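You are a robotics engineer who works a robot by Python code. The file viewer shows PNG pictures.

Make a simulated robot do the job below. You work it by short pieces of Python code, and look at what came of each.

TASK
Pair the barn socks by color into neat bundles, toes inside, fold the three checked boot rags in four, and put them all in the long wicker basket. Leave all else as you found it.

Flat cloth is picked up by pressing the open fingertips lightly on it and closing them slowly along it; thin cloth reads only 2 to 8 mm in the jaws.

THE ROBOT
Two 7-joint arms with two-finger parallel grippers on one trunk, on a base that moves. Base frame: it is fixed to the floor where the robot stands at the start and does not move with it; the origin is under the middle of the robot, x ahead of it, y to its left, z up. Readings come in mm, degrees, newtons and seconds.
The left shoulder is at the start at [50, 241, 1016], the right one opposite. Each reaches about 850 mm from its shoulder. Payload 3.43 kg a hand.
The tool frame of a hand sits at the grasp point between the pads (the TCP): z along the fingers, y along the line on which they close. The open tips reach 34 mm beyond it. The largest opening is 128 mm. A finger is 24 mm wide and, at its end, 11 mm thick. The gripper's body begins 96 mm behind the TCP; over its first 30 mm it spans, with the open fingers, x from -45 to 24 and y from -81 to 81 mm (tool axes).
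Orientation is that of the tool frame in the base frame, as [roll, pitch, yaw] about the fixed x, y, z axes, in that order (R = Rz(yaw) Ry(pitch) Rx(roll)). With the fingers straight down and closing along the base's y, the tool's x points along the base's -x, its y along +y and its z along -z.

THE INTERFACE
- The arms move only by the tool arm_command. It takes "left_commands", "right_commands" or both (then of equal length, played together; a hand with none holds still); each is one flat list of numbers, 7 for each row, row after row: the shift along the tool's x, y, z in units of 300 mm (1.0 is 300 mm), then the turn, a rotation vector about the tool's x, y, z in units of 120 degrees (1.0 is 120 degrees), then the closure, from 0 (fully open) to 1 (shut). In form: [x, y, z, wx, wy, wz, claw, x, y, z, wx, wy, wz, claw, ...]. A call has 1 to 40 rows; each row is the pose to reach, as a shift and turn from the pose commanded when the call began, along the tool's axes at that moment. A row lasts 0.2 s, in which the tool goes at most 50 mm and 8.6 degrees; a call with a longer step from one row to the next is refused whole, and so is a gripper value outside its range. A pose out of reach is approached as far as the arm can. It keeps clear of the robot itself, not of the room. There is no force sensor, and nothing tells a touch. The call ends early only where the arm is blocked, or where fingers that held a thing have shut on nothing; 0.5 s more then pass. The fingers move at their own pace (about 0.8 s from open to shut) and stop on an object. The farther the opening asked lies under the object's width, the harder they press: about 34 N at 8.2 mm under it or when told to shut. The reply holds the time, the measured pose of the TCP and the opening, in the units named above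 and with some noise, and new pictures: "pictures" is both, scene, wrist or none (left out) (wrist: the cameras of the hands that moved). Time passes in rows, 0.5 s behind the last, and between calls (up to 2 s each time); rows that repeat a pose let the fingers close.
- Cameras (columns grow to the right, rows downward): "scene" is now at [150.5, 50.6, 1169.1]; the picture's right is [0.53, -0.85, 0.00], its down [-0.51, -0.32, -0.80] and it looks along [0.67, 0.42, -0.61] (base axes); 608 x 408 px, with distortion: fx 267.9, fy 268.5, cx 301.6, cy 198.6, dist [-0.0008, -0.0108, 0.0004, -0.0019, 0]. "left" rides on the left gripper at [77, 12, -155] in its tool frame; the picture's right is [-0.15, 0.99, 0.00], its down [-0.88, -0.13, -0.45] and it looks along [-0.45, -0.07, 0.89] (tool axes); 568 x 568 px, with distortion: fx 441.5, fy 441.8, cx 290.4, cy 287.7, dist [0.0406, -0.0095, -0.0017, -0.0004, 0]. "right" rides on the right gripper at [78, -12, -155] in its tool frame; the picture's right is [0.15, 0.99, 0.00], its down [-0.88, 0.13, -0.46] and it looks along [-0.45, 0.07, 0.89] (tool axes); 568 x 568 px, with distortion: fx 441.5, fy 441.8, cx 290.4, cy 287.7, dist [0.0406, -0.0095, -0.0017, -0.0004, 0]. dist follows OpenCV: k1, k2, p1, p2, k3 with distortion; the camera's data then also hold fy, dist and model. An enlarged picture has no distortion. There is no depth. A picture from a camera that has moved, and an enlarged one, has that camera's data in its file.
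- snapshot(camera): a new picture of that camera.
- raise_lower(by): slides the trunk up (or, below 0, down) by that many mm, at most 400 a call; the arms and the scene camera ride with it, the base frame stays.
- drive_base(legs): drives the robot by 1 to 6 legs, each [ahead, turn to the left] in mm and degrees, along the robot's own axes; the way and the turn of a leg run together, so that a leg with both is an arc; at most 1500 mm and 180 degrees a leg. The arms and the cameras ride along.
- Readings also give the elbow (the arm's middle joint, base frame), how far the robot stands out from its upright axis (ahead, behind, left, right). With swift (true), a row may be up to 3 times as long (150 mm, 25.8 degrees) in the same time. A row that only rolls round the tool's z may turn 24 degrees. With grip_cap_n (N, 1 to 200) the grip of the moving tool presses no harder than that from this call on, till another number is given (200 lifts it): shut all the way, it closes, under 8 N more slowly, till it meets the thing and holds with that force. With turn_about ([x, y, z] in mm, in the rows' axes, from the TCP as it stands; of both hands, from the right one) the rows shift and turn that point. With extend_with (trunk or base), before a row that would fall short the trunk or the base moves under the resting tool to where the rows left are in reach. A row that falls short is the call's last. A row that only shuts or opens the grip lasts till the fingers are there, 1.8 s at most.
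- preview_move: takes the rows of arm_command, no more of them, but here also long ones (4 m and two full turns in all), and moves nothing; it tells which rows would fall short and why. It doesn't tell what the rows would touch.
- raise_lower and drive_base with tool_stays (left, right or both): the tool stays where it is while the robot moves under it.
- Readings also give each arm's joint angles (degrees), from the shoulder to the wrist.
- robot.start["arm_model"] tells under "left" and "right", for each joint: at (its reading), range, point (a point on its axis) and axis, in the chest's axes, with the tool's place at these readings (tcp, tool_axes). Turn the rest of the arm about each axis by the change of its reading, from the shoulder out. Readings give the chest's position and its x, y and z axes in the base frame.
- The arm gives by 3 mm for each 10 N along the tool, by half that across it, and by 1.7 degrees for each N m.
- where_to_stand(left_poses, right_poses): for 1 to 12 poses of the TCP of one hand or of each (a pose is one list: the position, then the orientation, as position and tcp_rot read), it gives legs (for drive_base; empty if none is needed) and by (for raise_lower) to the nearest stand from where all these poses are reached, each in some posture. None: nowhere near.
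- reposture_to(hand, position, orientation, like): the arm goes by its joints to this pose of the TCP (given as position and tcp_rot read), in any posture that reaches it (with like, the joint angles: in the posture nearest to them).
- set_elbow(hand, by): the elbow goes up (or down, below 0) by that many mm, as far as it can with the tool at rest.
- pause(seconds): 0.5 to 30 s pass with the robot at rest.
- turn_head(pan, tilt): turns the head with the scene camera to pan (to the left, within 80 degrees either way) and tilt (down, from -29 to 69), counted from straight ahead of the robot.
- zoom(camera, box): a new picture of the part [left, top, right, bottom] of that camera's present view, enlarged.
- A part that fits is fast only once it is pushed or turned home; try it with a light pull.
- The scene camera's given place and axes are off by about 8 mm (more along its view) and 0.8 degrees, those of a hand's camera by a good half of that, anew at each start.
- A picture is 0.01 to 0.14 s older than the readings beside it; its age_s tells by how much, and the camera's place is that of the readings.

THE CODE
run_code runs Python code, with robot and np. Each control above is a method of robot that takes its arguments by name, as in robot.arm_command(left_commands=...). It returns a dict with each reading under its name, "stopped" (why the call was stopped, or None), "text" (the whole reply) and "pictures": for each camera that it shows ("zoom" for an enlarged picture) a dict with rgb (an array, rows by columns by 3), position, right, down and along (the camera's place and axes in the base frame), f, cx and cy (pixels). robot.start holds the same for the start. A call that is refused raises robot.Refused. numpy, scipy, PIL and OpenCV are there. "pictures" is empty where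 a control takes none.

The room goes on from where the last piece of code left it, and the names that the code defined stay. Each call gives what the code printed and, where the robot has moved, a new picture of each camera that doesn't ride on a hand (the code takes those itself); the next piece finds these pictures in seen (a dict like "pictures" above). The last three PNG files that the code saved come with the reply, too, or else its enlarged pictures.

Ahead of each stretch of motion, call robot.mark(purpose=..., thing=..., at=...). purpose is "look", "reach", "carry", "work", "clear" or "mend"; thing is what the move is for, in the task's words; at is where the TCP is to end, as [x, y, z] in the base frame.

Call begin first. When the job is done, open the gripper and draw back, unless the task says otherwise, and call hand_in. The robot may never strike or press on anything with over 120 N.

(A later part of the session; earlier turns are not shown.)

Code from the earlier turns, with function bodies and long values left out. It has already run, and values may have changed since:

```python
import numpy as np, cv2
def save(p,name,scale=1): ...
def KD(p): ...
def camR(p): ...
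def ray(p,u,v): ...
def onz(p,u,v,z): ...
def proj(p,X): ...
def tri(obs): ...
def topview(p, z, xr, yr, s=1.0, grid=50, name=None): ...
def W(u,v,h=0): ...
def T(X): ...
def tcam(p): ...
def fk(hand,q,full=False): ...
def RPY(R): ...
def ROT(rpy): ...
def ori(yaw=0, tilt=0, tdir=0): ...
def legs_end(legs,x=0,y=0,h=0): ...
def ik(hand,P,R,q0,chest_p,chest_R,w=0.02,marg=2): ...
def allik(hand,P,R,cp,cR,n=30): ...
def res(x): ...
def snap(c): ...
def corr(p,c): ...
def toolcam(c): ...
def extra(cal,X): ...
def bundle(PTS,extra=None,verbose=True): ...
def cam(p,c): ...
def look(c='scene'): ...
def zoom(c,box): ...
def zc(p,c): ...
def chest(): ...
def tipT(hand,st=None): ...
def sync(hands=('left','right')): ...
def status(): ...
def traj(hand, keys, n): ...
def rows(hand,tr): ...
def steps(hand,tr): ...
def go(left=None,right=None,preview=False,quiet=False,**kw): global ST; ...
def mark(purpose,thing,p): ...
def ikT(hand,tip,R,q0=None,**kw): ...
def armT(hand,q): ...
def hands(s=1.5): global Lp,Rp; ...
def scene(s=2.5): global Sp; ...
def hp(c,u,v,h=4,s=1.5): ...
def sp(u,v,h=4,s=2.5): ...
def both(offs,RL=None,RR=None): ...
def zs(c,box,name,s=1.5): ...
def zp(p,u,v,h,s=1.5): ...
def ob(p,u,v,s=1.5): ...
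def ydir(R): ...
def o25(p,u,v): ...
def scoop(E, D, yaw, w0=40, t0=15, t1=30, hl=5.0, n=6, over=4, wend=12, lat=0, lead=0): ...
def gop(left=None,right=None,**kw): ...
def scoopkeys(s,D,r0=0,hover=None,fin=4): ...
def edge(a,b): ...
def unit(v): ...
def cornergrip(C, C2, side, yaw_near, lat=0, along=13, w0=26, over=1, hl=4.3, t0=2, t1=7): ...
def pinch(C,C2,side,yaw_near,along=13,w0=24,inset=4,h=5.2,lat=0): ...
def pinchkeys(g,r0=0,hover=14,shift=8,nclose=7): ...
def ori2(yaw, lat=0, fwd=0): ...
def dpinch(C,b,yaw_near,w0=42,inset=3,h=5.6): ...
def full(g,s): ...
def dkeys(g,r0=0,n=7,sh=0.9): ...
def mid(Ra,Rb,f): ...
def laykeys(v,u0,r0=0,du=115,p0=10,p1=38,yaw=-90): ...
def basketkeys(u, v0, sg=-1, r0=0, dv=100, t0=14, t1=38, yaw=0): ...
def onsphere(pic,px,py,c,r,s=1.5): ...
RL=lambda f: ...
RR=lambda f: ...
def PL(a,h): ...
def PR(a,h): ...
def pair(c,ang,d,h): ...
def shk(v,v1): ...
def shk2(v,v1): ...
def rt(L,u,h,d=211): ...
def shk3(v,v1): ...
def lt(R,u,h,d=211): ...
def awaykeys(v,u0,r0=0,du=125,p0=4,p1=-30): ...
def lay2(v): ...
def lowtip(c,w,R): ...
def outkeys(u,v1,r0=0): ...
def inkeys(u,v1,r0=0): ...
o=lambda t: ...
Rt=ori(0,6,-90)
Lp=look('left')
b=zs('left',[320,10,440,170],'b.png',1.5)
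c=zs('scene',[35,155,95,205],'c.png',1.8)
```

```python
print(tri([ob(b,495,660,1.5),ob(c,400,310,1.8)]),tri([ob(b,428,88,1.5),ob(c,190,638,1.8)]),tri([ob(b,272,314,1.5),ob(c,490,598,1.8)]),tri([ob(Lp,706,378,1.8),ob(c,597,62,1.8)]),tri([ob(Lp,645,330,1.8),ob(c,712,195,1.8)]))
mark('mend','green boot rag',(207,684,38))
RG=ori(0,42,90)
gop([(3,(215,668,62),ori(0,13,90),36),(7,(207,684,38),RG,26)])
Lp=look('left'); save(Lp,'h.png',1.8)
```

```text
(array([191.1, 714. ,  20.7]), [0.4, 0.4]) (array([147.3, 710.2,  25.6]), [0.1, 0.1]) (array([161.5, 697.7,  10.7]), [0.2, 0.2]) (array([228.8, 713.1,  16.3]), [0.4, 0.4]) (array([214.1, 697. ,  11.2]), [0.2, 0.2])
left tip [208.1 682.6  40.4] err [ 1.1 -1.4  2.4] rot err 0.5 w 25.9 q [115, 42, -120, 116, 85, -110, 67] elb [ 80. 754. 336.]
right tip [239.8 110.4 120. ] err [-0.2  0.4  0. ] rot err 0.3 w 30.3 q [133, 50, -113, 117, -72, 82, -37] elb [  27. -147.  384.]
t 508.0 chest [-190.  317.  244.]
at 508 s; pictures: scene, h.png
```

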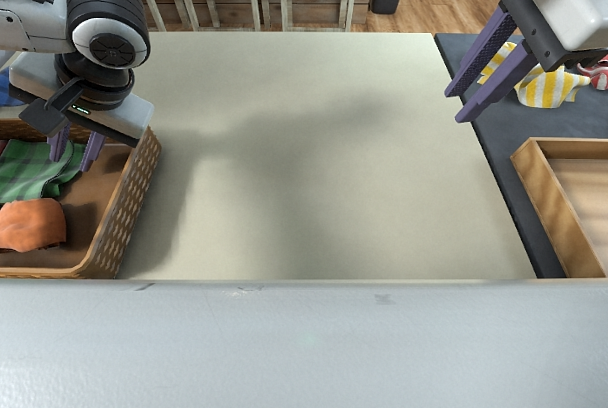

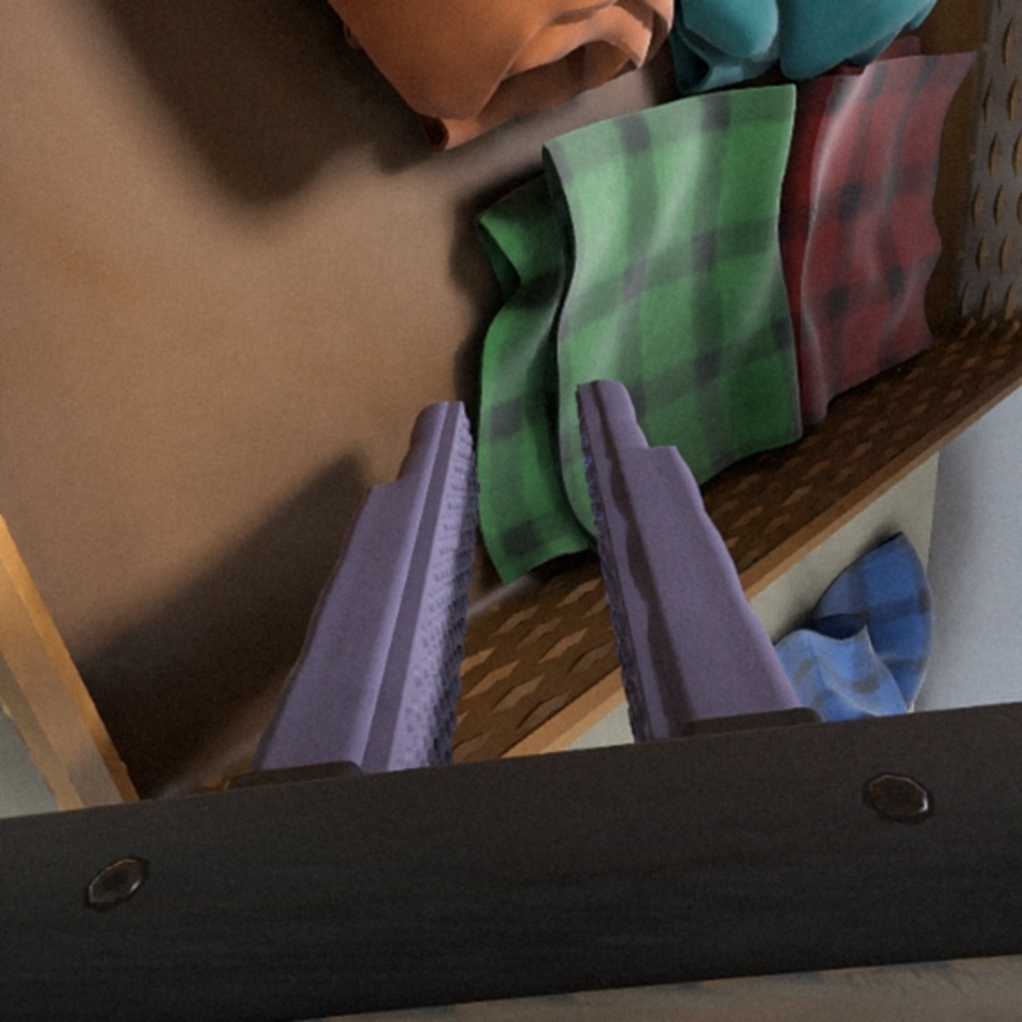

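```python
a=zs('left',[235,70,415,330],'a.png',1.8)
print(tri([ob(b,428,88,1.5),ob(Lp,543,146,1.8)]),tri([ob(b,272,314,1.5),ob(Lp,478,218,1.8)]))
```

```text
(array([147.3, 709.9,  30. ]), [0.2, 0.2]) (array([160.9, 697.5,  17.5]), [0.6, 0.6])
at 508 s; pictures: a.png
```

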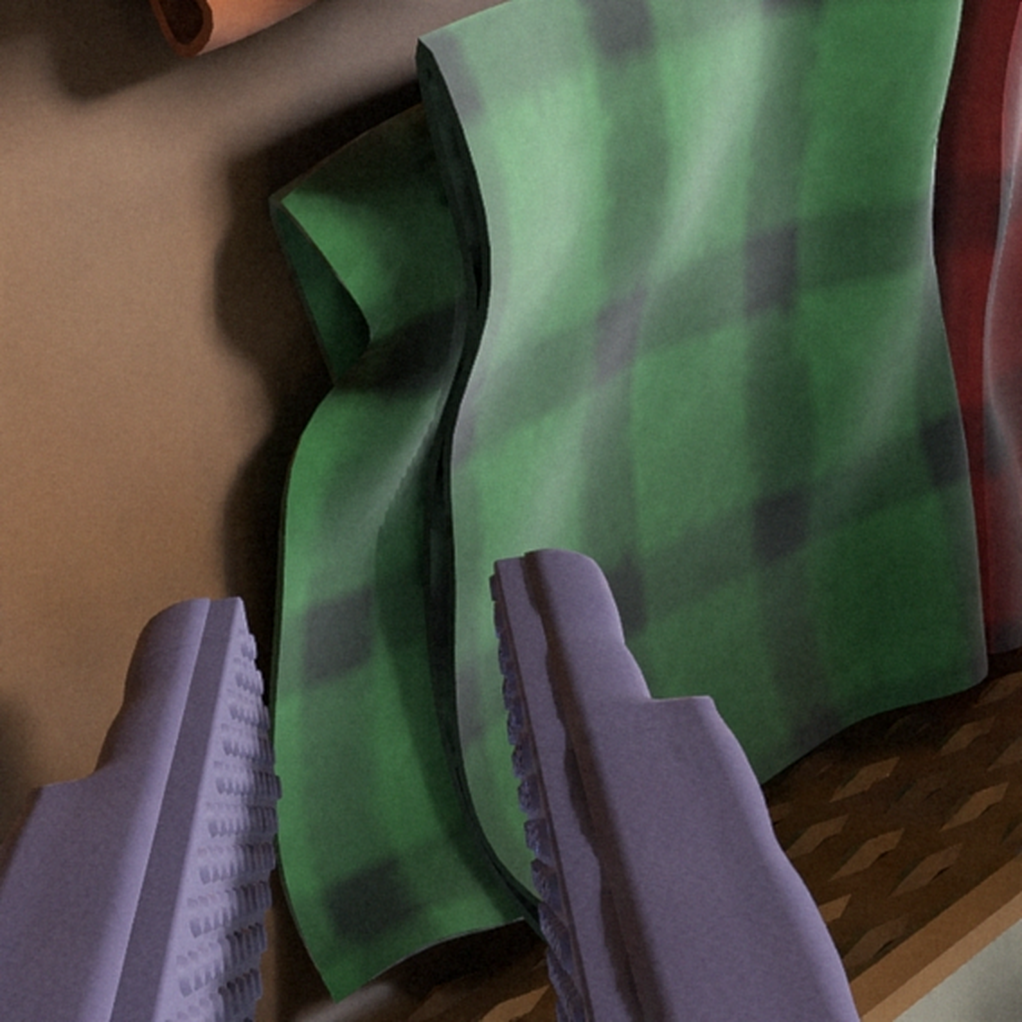

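```python
gop([(2,(206,706,37),None,32),(4,(206,712,27.5),None,32),(8,(206,726,28.5),None,32),(9,None,None,32)])
a=zs('left',[215,120,395,300],'a.png',1.8)
c=zs('scene',[15,135,105,205],'c.png',1.6)
```

```text
left tip [206.3 724.1  31.4] err [ 0.3 -1.9  2.9] rot err 0.5 w 31.9 q [117, 49, -125, 118, 80, -107, 62] elb [ 55. 781. 332.]
right tip [239.8 110.3 119.9] err [-0.2  0.3 -0.1] rot err 0.2 w 30.3 q [133, 50, -113, 117, -72, 82, -37] elb [  27. -147.  384.]
t 509.9 chest [-190.  316.  244.]
at 510 s; pictures: scene, a.png, c.png
```

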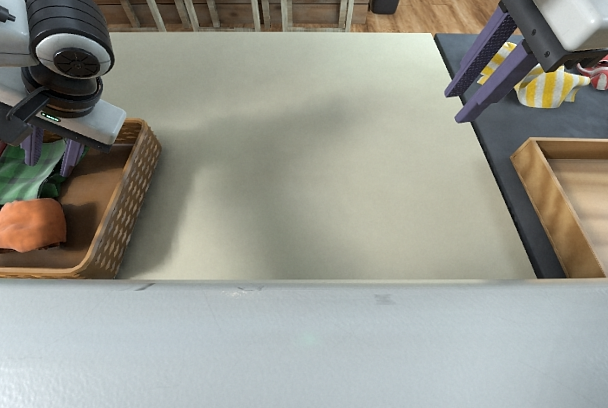

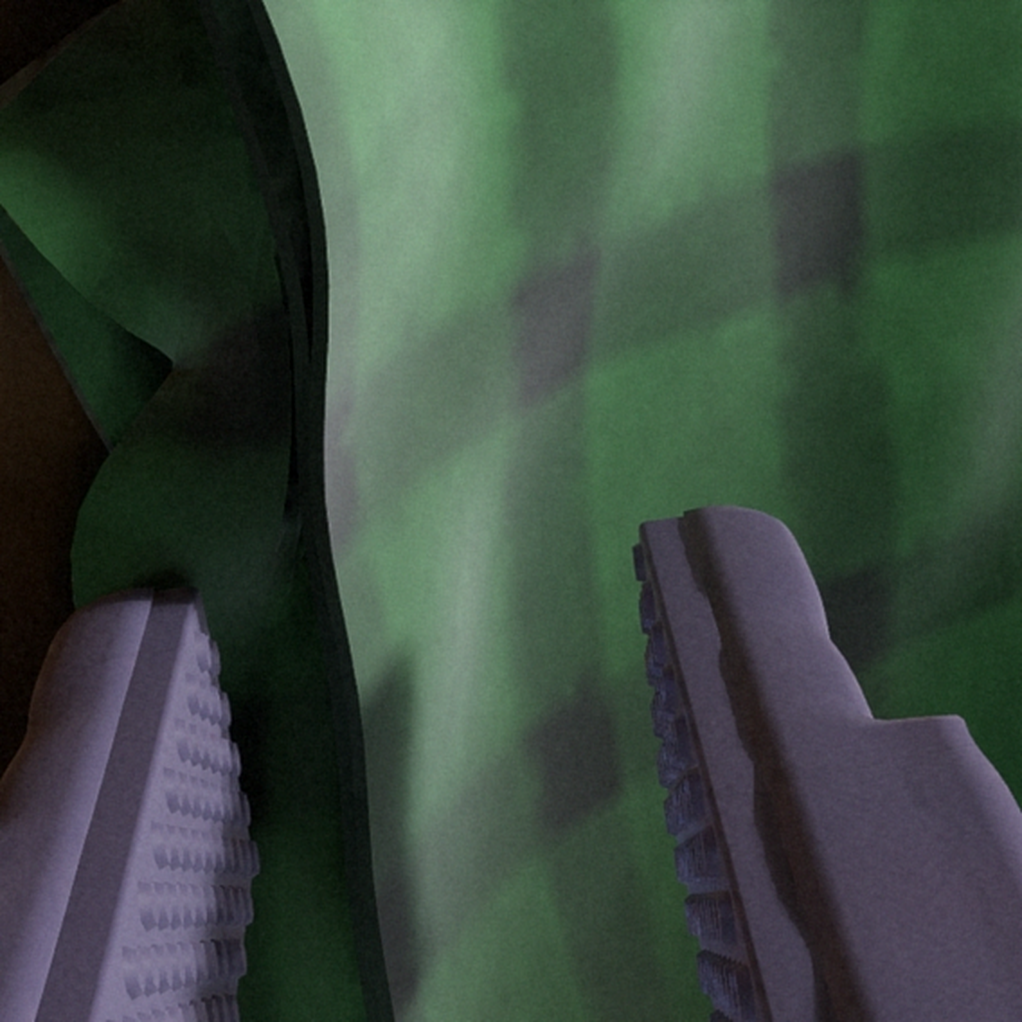

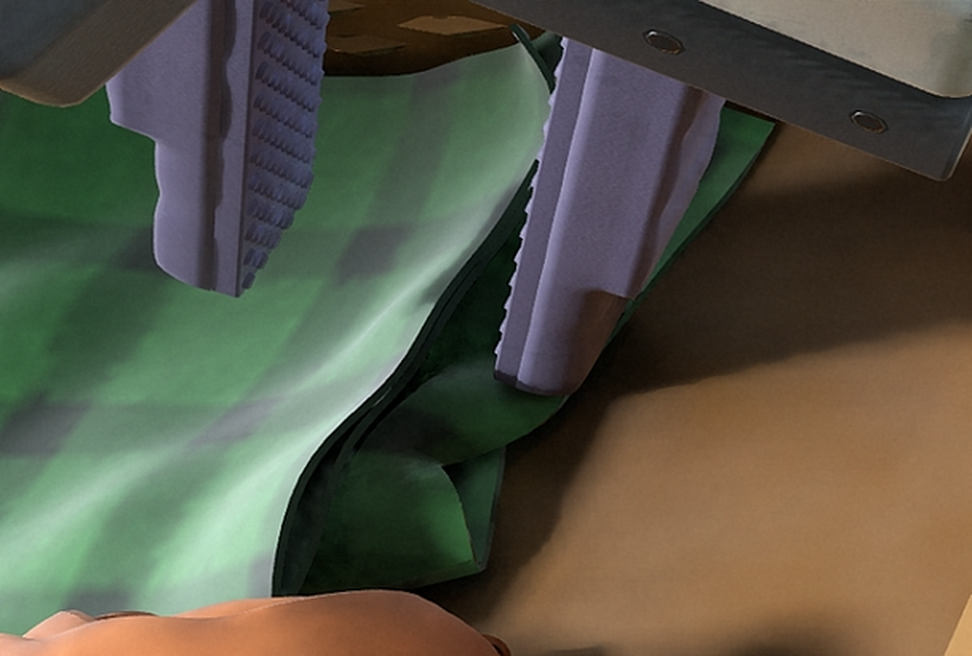

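```python
print(tri([ob(a,340,470,1.8),ob(c,378,380,1.6)]),tri([ob(a,385,840,1.8),ob(c,492,215,1.6)]))
gop([(3,(206,738,28.8),None,32),(4,None,None,32)])
a=zs('left',[215,120,395,300],'a.png',1.8)
c=zs('scene',[10,130,100,200],'c.png',1.6)
```

```text
(array([190. , 724.2,  23.6]), [1.2, 1.2]) (array([222.2, 720.9,  24.7]), [3.8, 3.8])
left tip [206.4 736.1  31.6] err [ 0.4 -1.9  2.8] rot err 0.5 w 31.9 q [118, 51, -126, 118, 79, -107, 60] elb [ 48. 788. 330.]
right tip [239.8 110.3 120.1] err [-0.2  0.3  0.1] rot err 0.3 w 30.3 q [133, 50, -113, 117, -72, 82, -37] elb [  27. -147.  384.]
t 510.8 chest [-190.  316.  244.]
at 511 s; pictures: scene, a.png, c.png
```

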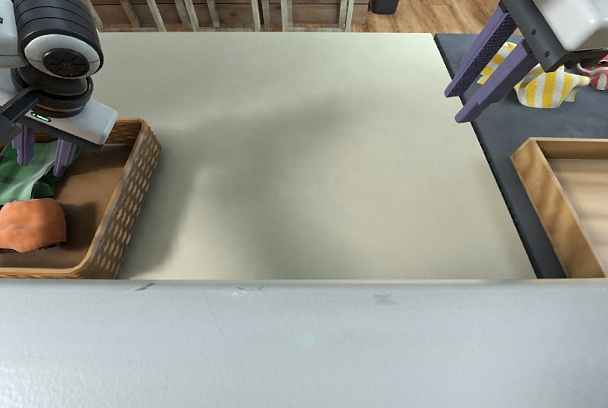

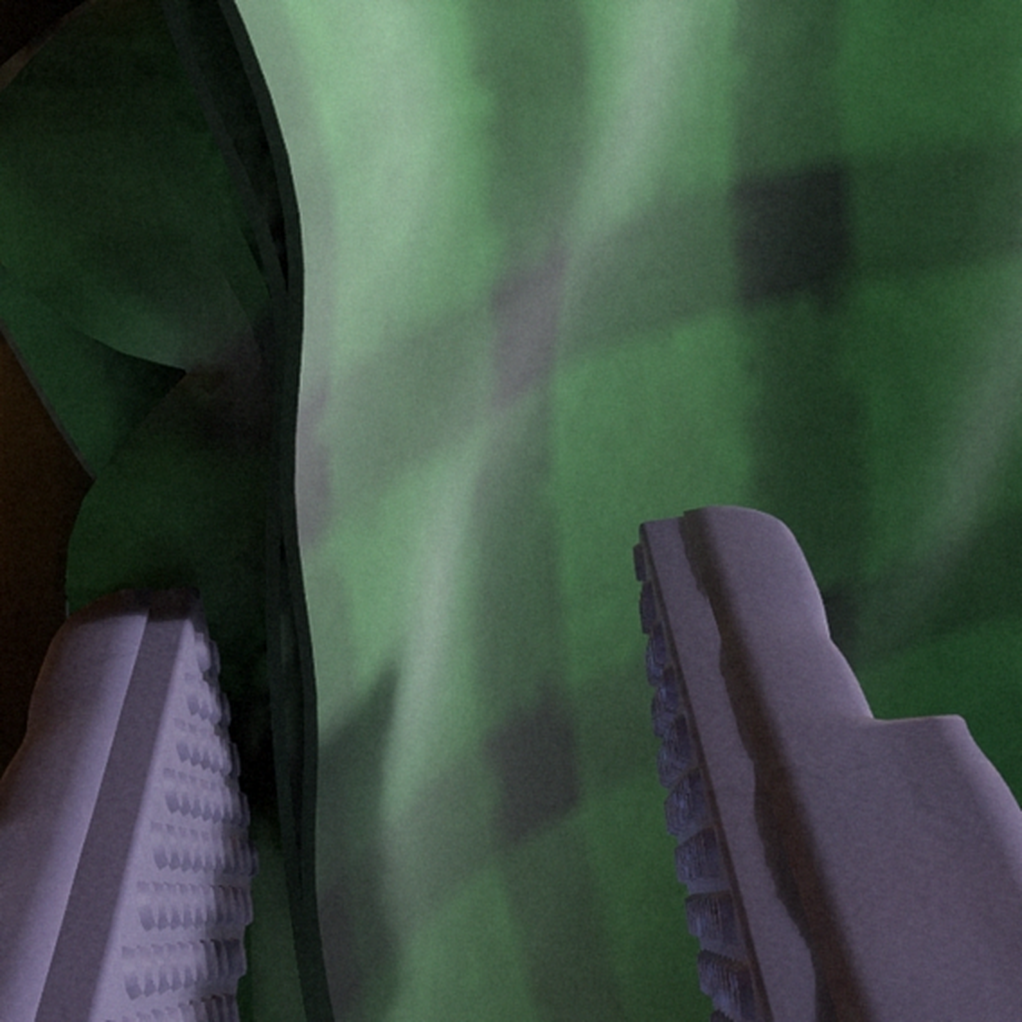

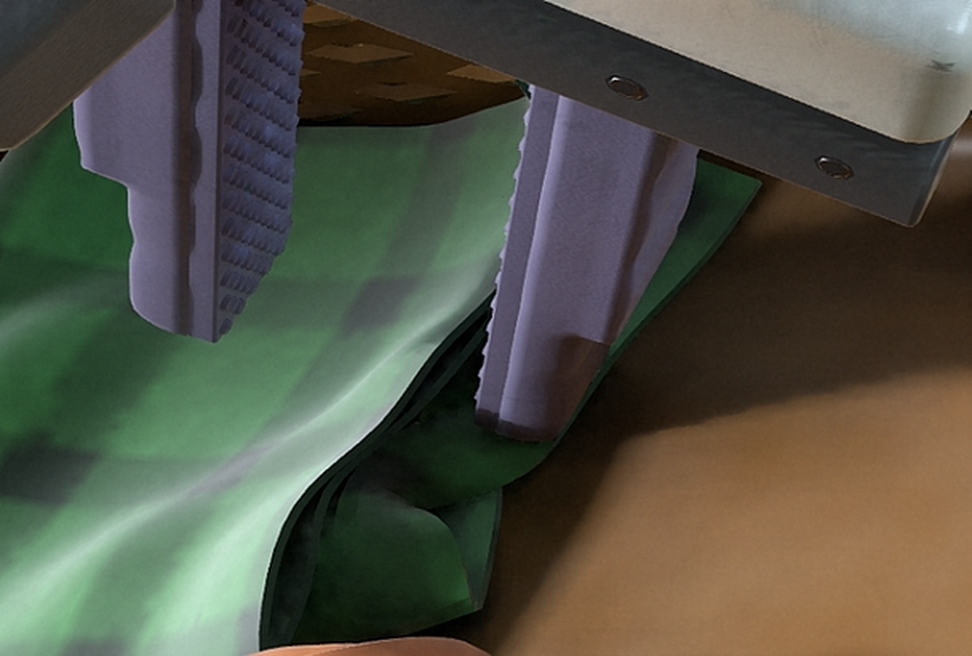

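```python
print(tri([ob(a,312,465,1.8),ob(c,352,462,1.6)]),tri([ob(a,345,940,1.8),ob(c,468,302,1.6)]),'pad corner',tri([ob(a,196,590,1.8),ob(c,476,412,1.6)]),'upper',tri([ob(a,640,523,1.8),ob(c,217,341,1.6)]))
```

```text
(array([190.9, 743.2,  13.7]), [1.1, 1.1]) (array([224.4, 733.2,  20. ]), [3.7, 3.7]) pad corner (array([198.5, 727. ,  15.2]), [1.7, 1.7]) upper (array([198.5, 754. ,  36.2]), [1.6, 1.6])
at 511 s; pictures: none, as the robot has not moved
```

```python
def onu(p,x,y,u,s=1.8):
    A=zp(p,x,y,0,s); B=zp(p,x,y,60,s); t=(u-A[0])/(B[0]-A[0]); return np.round(A+(B-A)*t,1)
for u in (187,191,195): print(u,onu(a,300,465,u),onu(a,320,935,u+38))
print('pad',onu(a,196,590,194.4),onu(a,258,860,218.4))
for x,y,uu in [(352,462,191),(468,302,229)]: print(onu(c,x,y,uu,1.6))
print('pad',onu(c,476,412,194.4,1.6),onu(c,217,341,194.4,1.6))
```

```text
187 [187.  731.7  26.2] [225.  728.2  23. ]
191 [191.  740.5  14.6] [229.  733.   16.3]
195 [195.  749.3   2.9] [233.  737.8   9.6]
pad [194.4 723.2  22.3] [218.4 726.2  19.4]
[191.  745.6  12.5]
[229.  746.5   9. ]
pad [194.4 717.1  22.8] [194.4 744.   42.4]
at 511 s; pictures: none, as the robot has not moved
```

```python
mark('mend','green boot rag',(163,722,36))
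gop([(2,(204,727,42),None,32),(5,(164,716,42),None,32),(7,(163,720,35),None,32)])
Lp=look('left'); save(Lp,'h.png',1.8)
a=zs('left',[215,120,395,300],'a.png',1.8)
c=zs('scene',[0,140,90,215],'c.png',1.6)
```

```text
left tip [163.6 718.6  37.4] err [ 0.6 -1.4  2.4] rot err 0.5 w 31.9 q [119, 52, -125, 127, 83, -110, 68] elb [ 41. 792. 334.]
right tip [239.9 110.3 120.1] err [-0.1  0.3  0.1] rot err 0.3 w 30.3 q [133, 50, -113, 117, -72, 82, -37] elb [  27. -147.  384.]
t 512.9 chest [-190.  316.  244.]
at 513 s; pictures: scene, h.png, a.png, c.png
```

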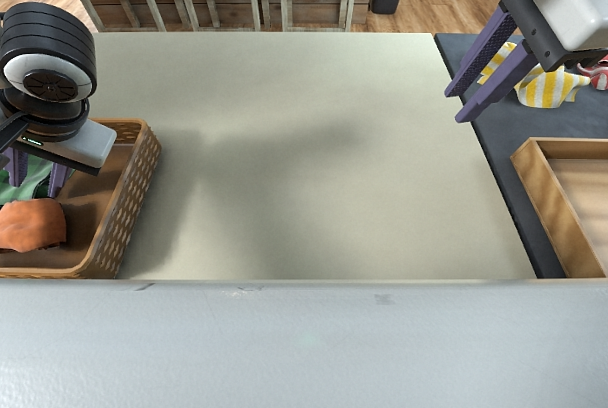

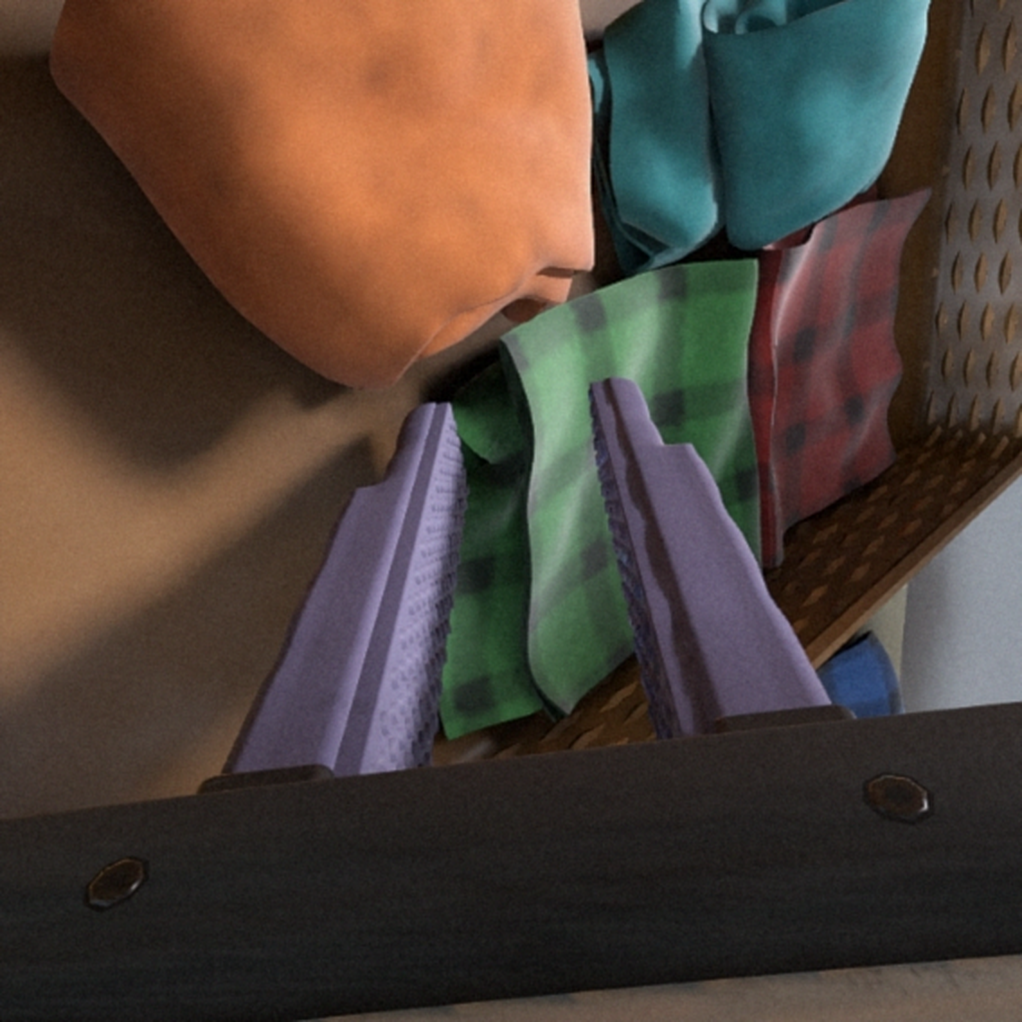

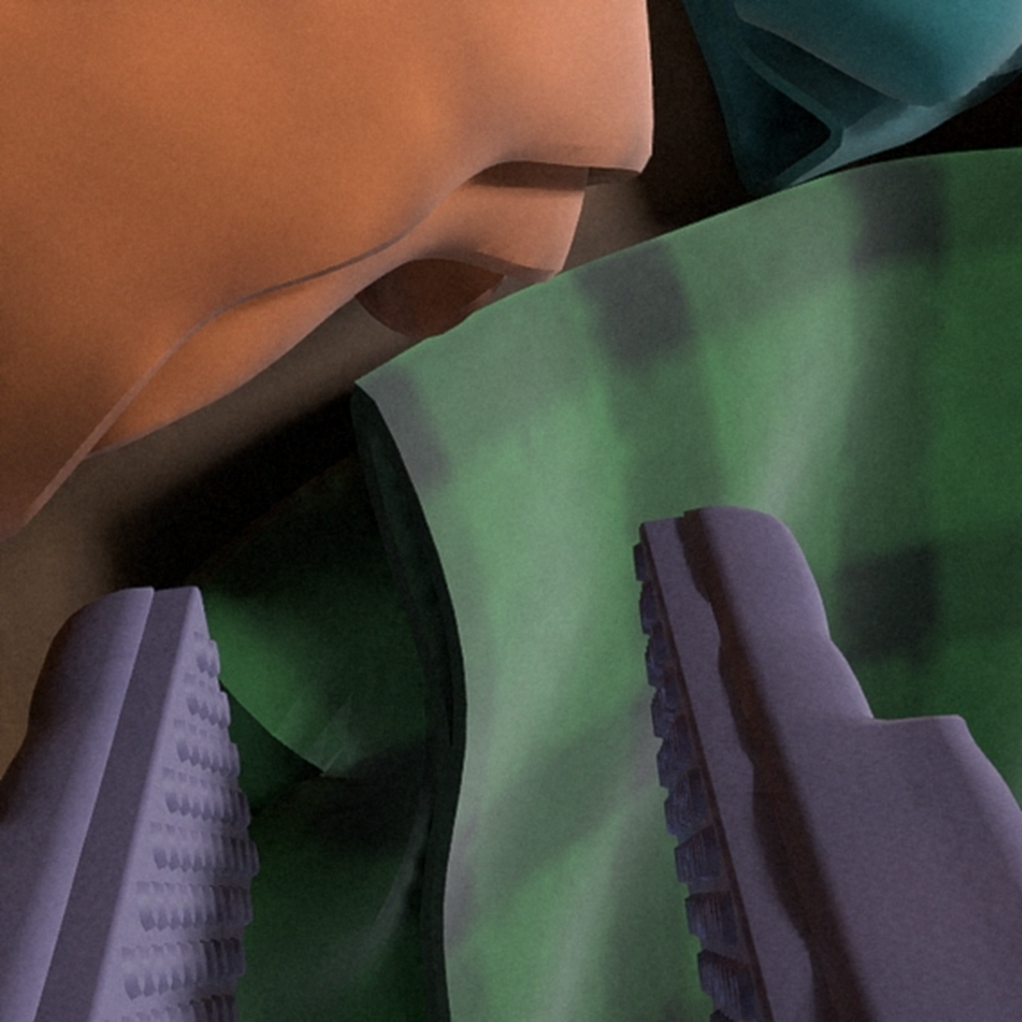

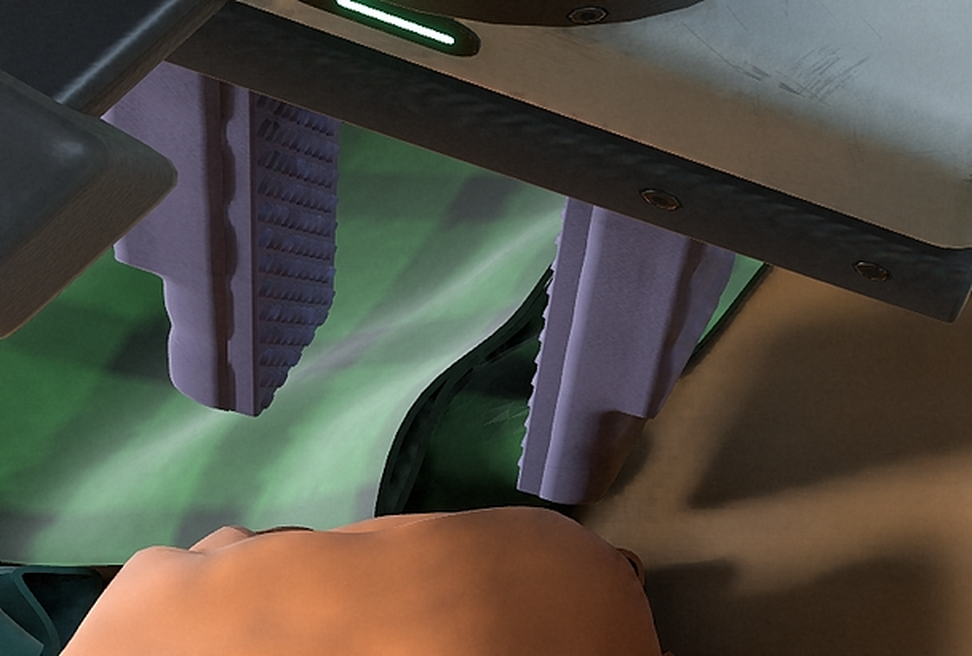

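```python
print(onu(a,357,382,145),onu(a,465,700,170))
gop([(1,(160,723,32.5),None,32),(5,(160,745,32.5),None,32),(6,None,None,32)])
a=zs('left',[215,120,395,300],'a.png',1.8)
c=zs('scene',[0,140,90,215],'c.png',1.6)
```

```text
[145.  734.2  15.3] [170.  731.3  26.3]
left tip [160.3 743.   35.2] err [ 0.3 -2.   2.7] rot err 0.5 w 31.9 q [120, 57, -127, 128, 79, -110, 64] elb [ 20. 810. 326.]
right tip [239.9 110.3 120.1] err [-0.1  0.3  0.1] rot err 0.3 w 30.3 q [133, 50, -113, 117, -72, 82, -37] elb [  27. -147.  384.]
t 514.3 chest [-190.  316.  244.]
at 514 s; pictures: scene, a.png, c.png
```

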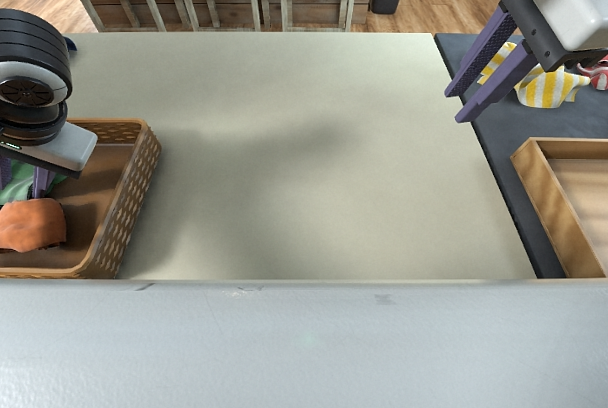

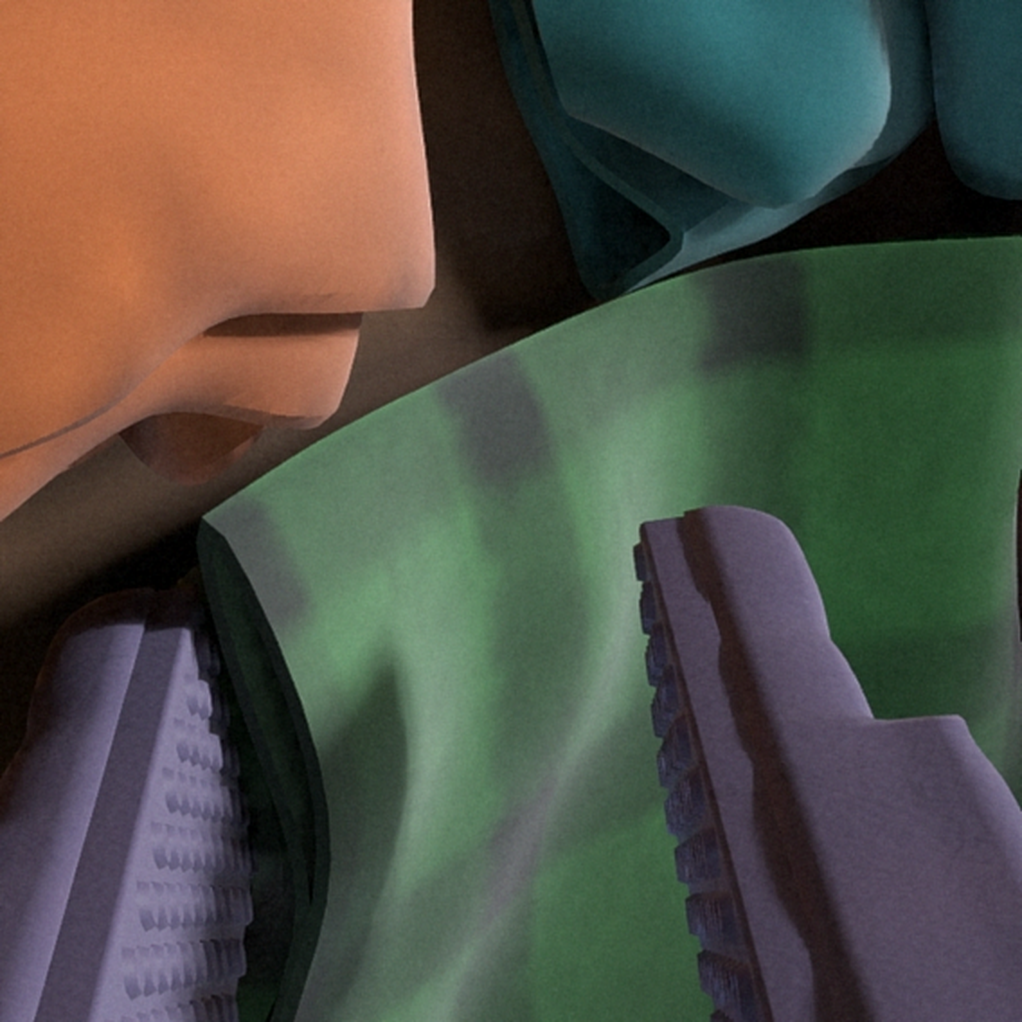

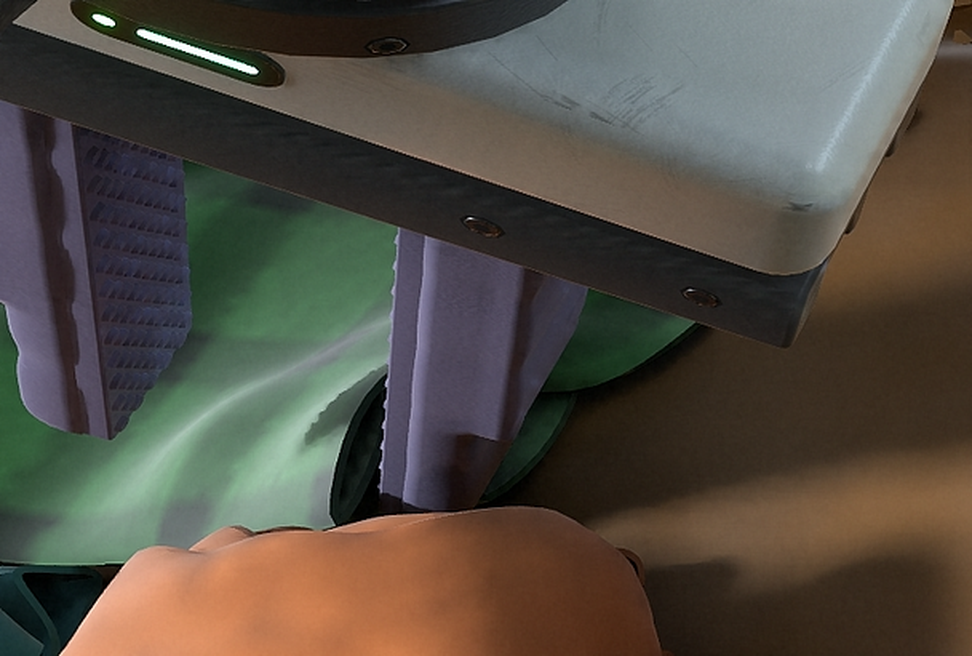

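```python
a0=dict(a); a0['position']=np.array(a['position'])+np.array([3.3,-24.4,2.2])
for p,q in [((357,382),(203,518)),((635,300),(495,412)),((900,212),(757,308))]: print(tri([ob(a0,*p,1.8),ob(a,*q,1.8)]))
for u in (142,145,148): print(onu(a,203,518,u),onu(c,335,525,u,1.6))
```

```text
(array([155.9, 758.6, -14.1]), [1.6, 1.6])
(array([155.6, 792.3,  -9.3]), [0.8, 0.8])
(array([148.5, 807.2,  13.3]), [0.1, 0.1])
[142.  729.1  29.9] [142.  725.8  29.4]
[145.  735.   21.3] [145.  732.   24.2]
[148.  740.9  12.8] [148.  738.3  19. ]
at 514 s; pictures: none, as the robot has not moved
```

```python
gop([(4,(160,735.5,25.8),None,12),(5,(160,733.5,24),None,0),(6,None,None,0),(9,(156,727,52),None,0)])
Lp=look('left'); save(Lp,'h.png',1.8)
c=zs('scene',[0,125,100,215],'c.png',1.6)
```

```text
left tip [156.4 725.4  54.3] err [ 0.4 -1.6  2.3] rot err 0.5 w 3.8 q [122, 54, -125, 129, 84, -112, 66] elb [ 27. 801. 339.]
right tip [240.  110.4 120.4] err [0.  0.4 0.4] rot err 0.3 w 30.3 q [133, 50, -113, 117, -72, 82, -37] elb [  27. -147.  385.]
t 516.5 chest [-190.  316.  244.]
at 517 s; pictures: scene, h.png, c.png
```

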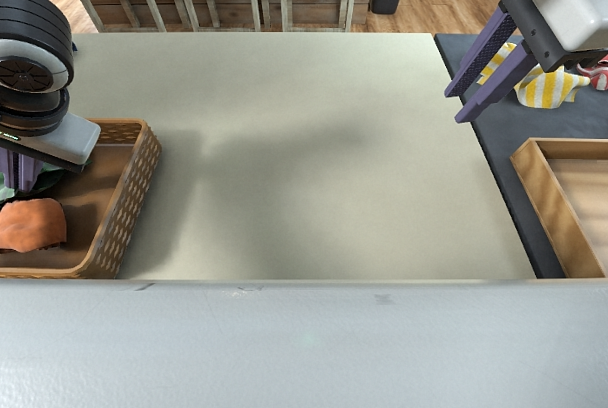

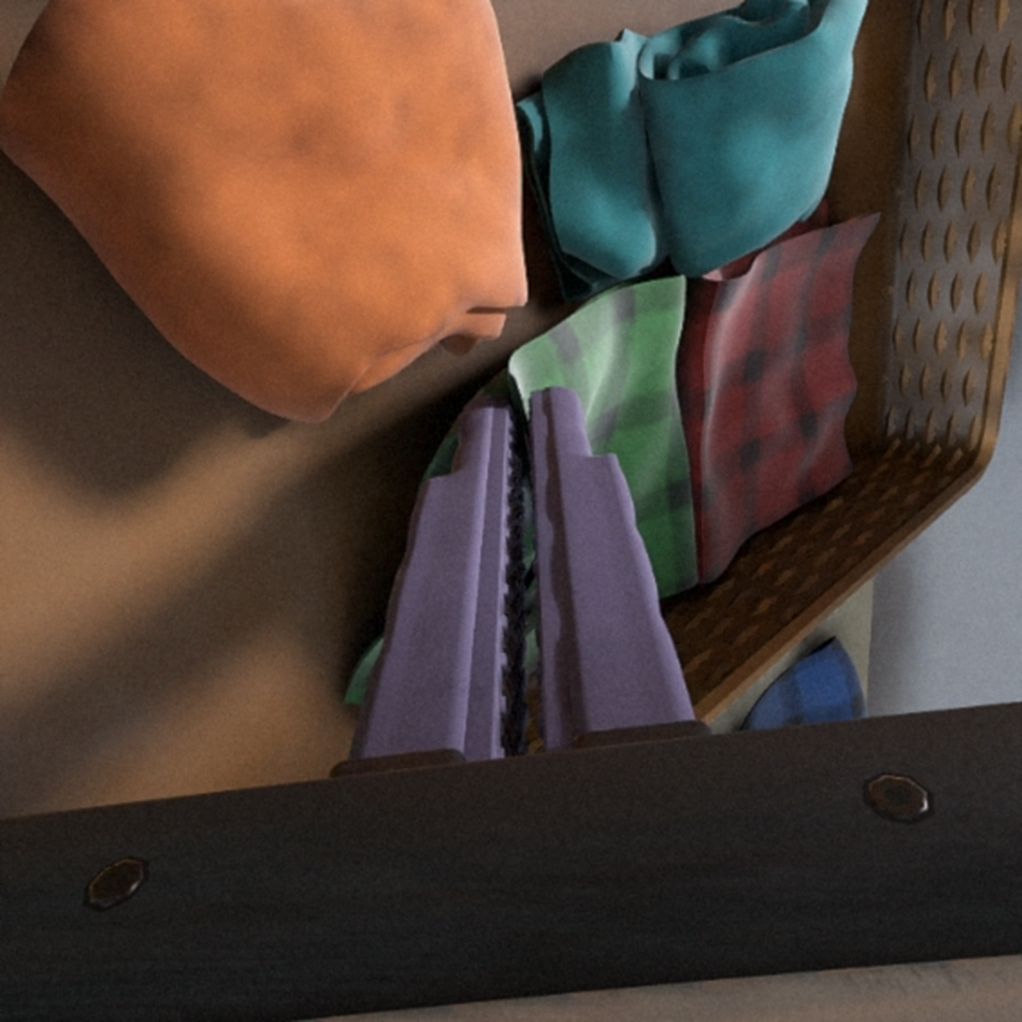

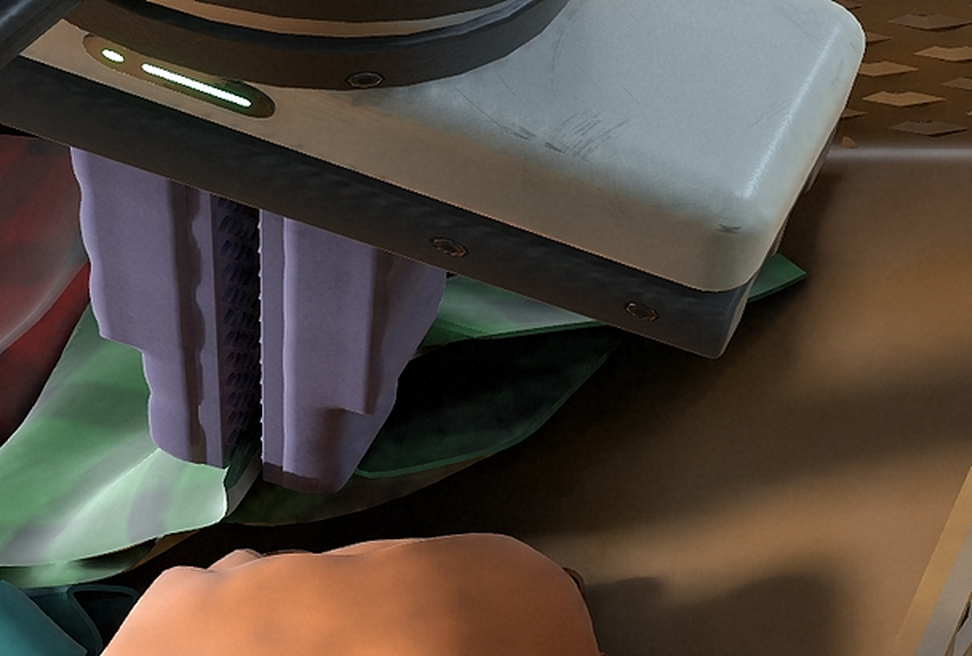

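```python
gop([(2,(154,732,55.5),None,14),(3,(152,735,56),None,14),(4,None,None,14)])
a=zs('left',[215,150,395,330],'a.png',1.8)
c=zs('scene',[0,140,80,210],'c.png',1.6)
```

```text
left tip [152.9 732.9  58.5] err [ 0.9 -2.1  2.5] rot err 0.5 w 13.8 q [123, 56, -125, 130, 83, -113, 65] elb [ 19. 807. 337.]
right tip [239.8 110.4 120. ] err [-0.2  0.4  0. ] rot err 0.2 w 30.3 q [133, 50, -113, 117, -72, 82, -37] elb [  27. -147.  385.]
t 517.4 chest [-190.  317.  244.]
at 517 s; pictures: scene, a.png, c.png
```

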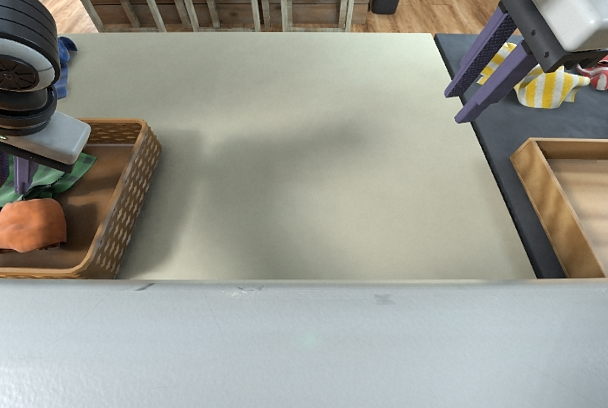

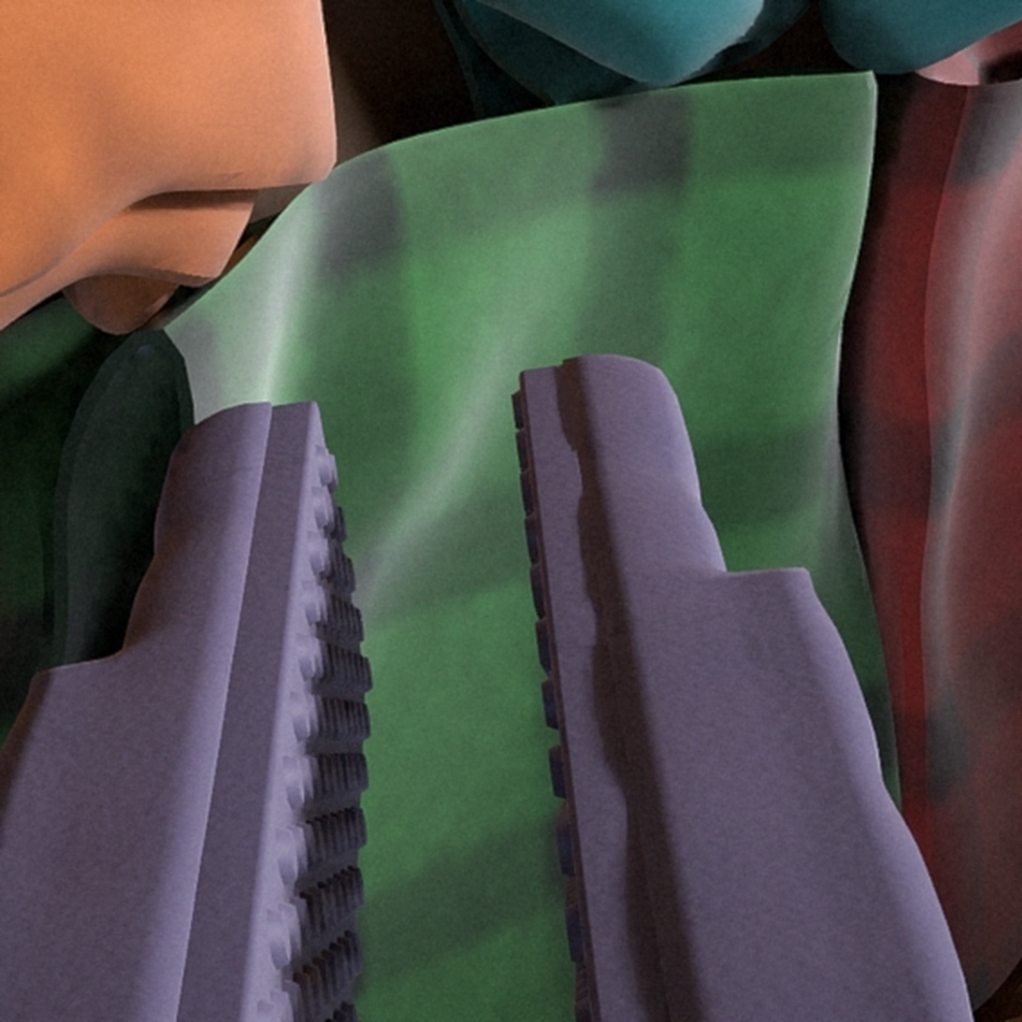

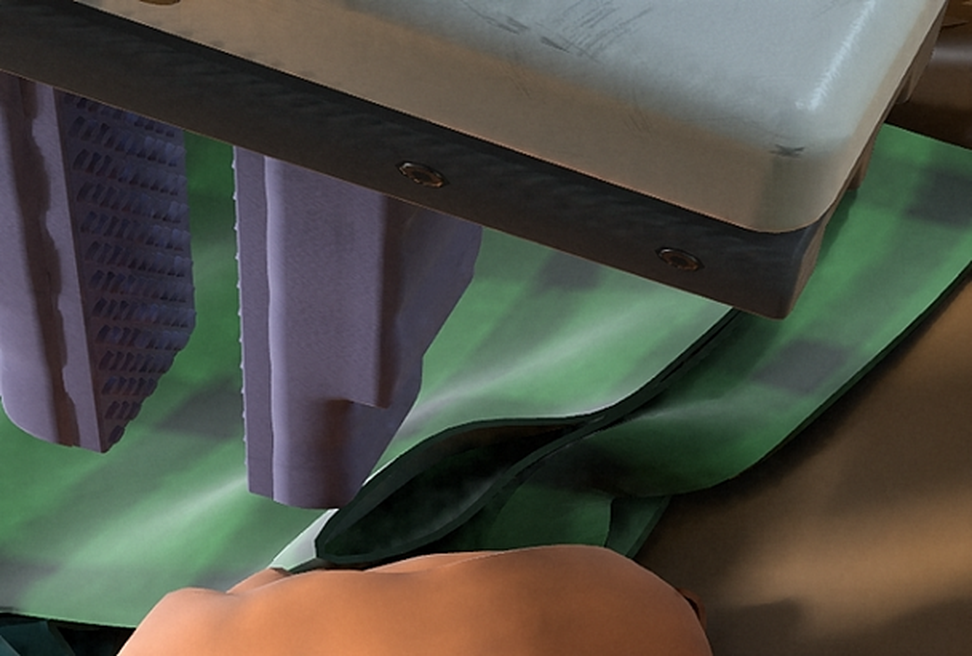

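```python
mark('mend','green boot rag',(200,660,62))
gop([(2,(165,712,68),None,22),(5,(200,660,62),ori(0,38,90),30)])
Lp=look('left'); save(Lp,'h.png',1.8)
a=zs('left',[260,60,500,300],'a.png',1.8)
```

```text
left tip [200.8 658.3  63.9] err [ 0.8 -1.7  1.9] rot err 0.8 w 30.3 q [122, 40, -122, 117, 94, -107, 67] elb [ 74. 746. 367.]
right tip [239.8 110.4 120.1] err [-0.2  0.4  0.1] rot err 0.3 w 30.3 q [133, 50, -113, 117, -72, 82, -37] elb [  27. -147.  384.]
t 519.0 chest [-190.  317.  244.]
at 519 s; pictures: scene, h.png, a.png
```

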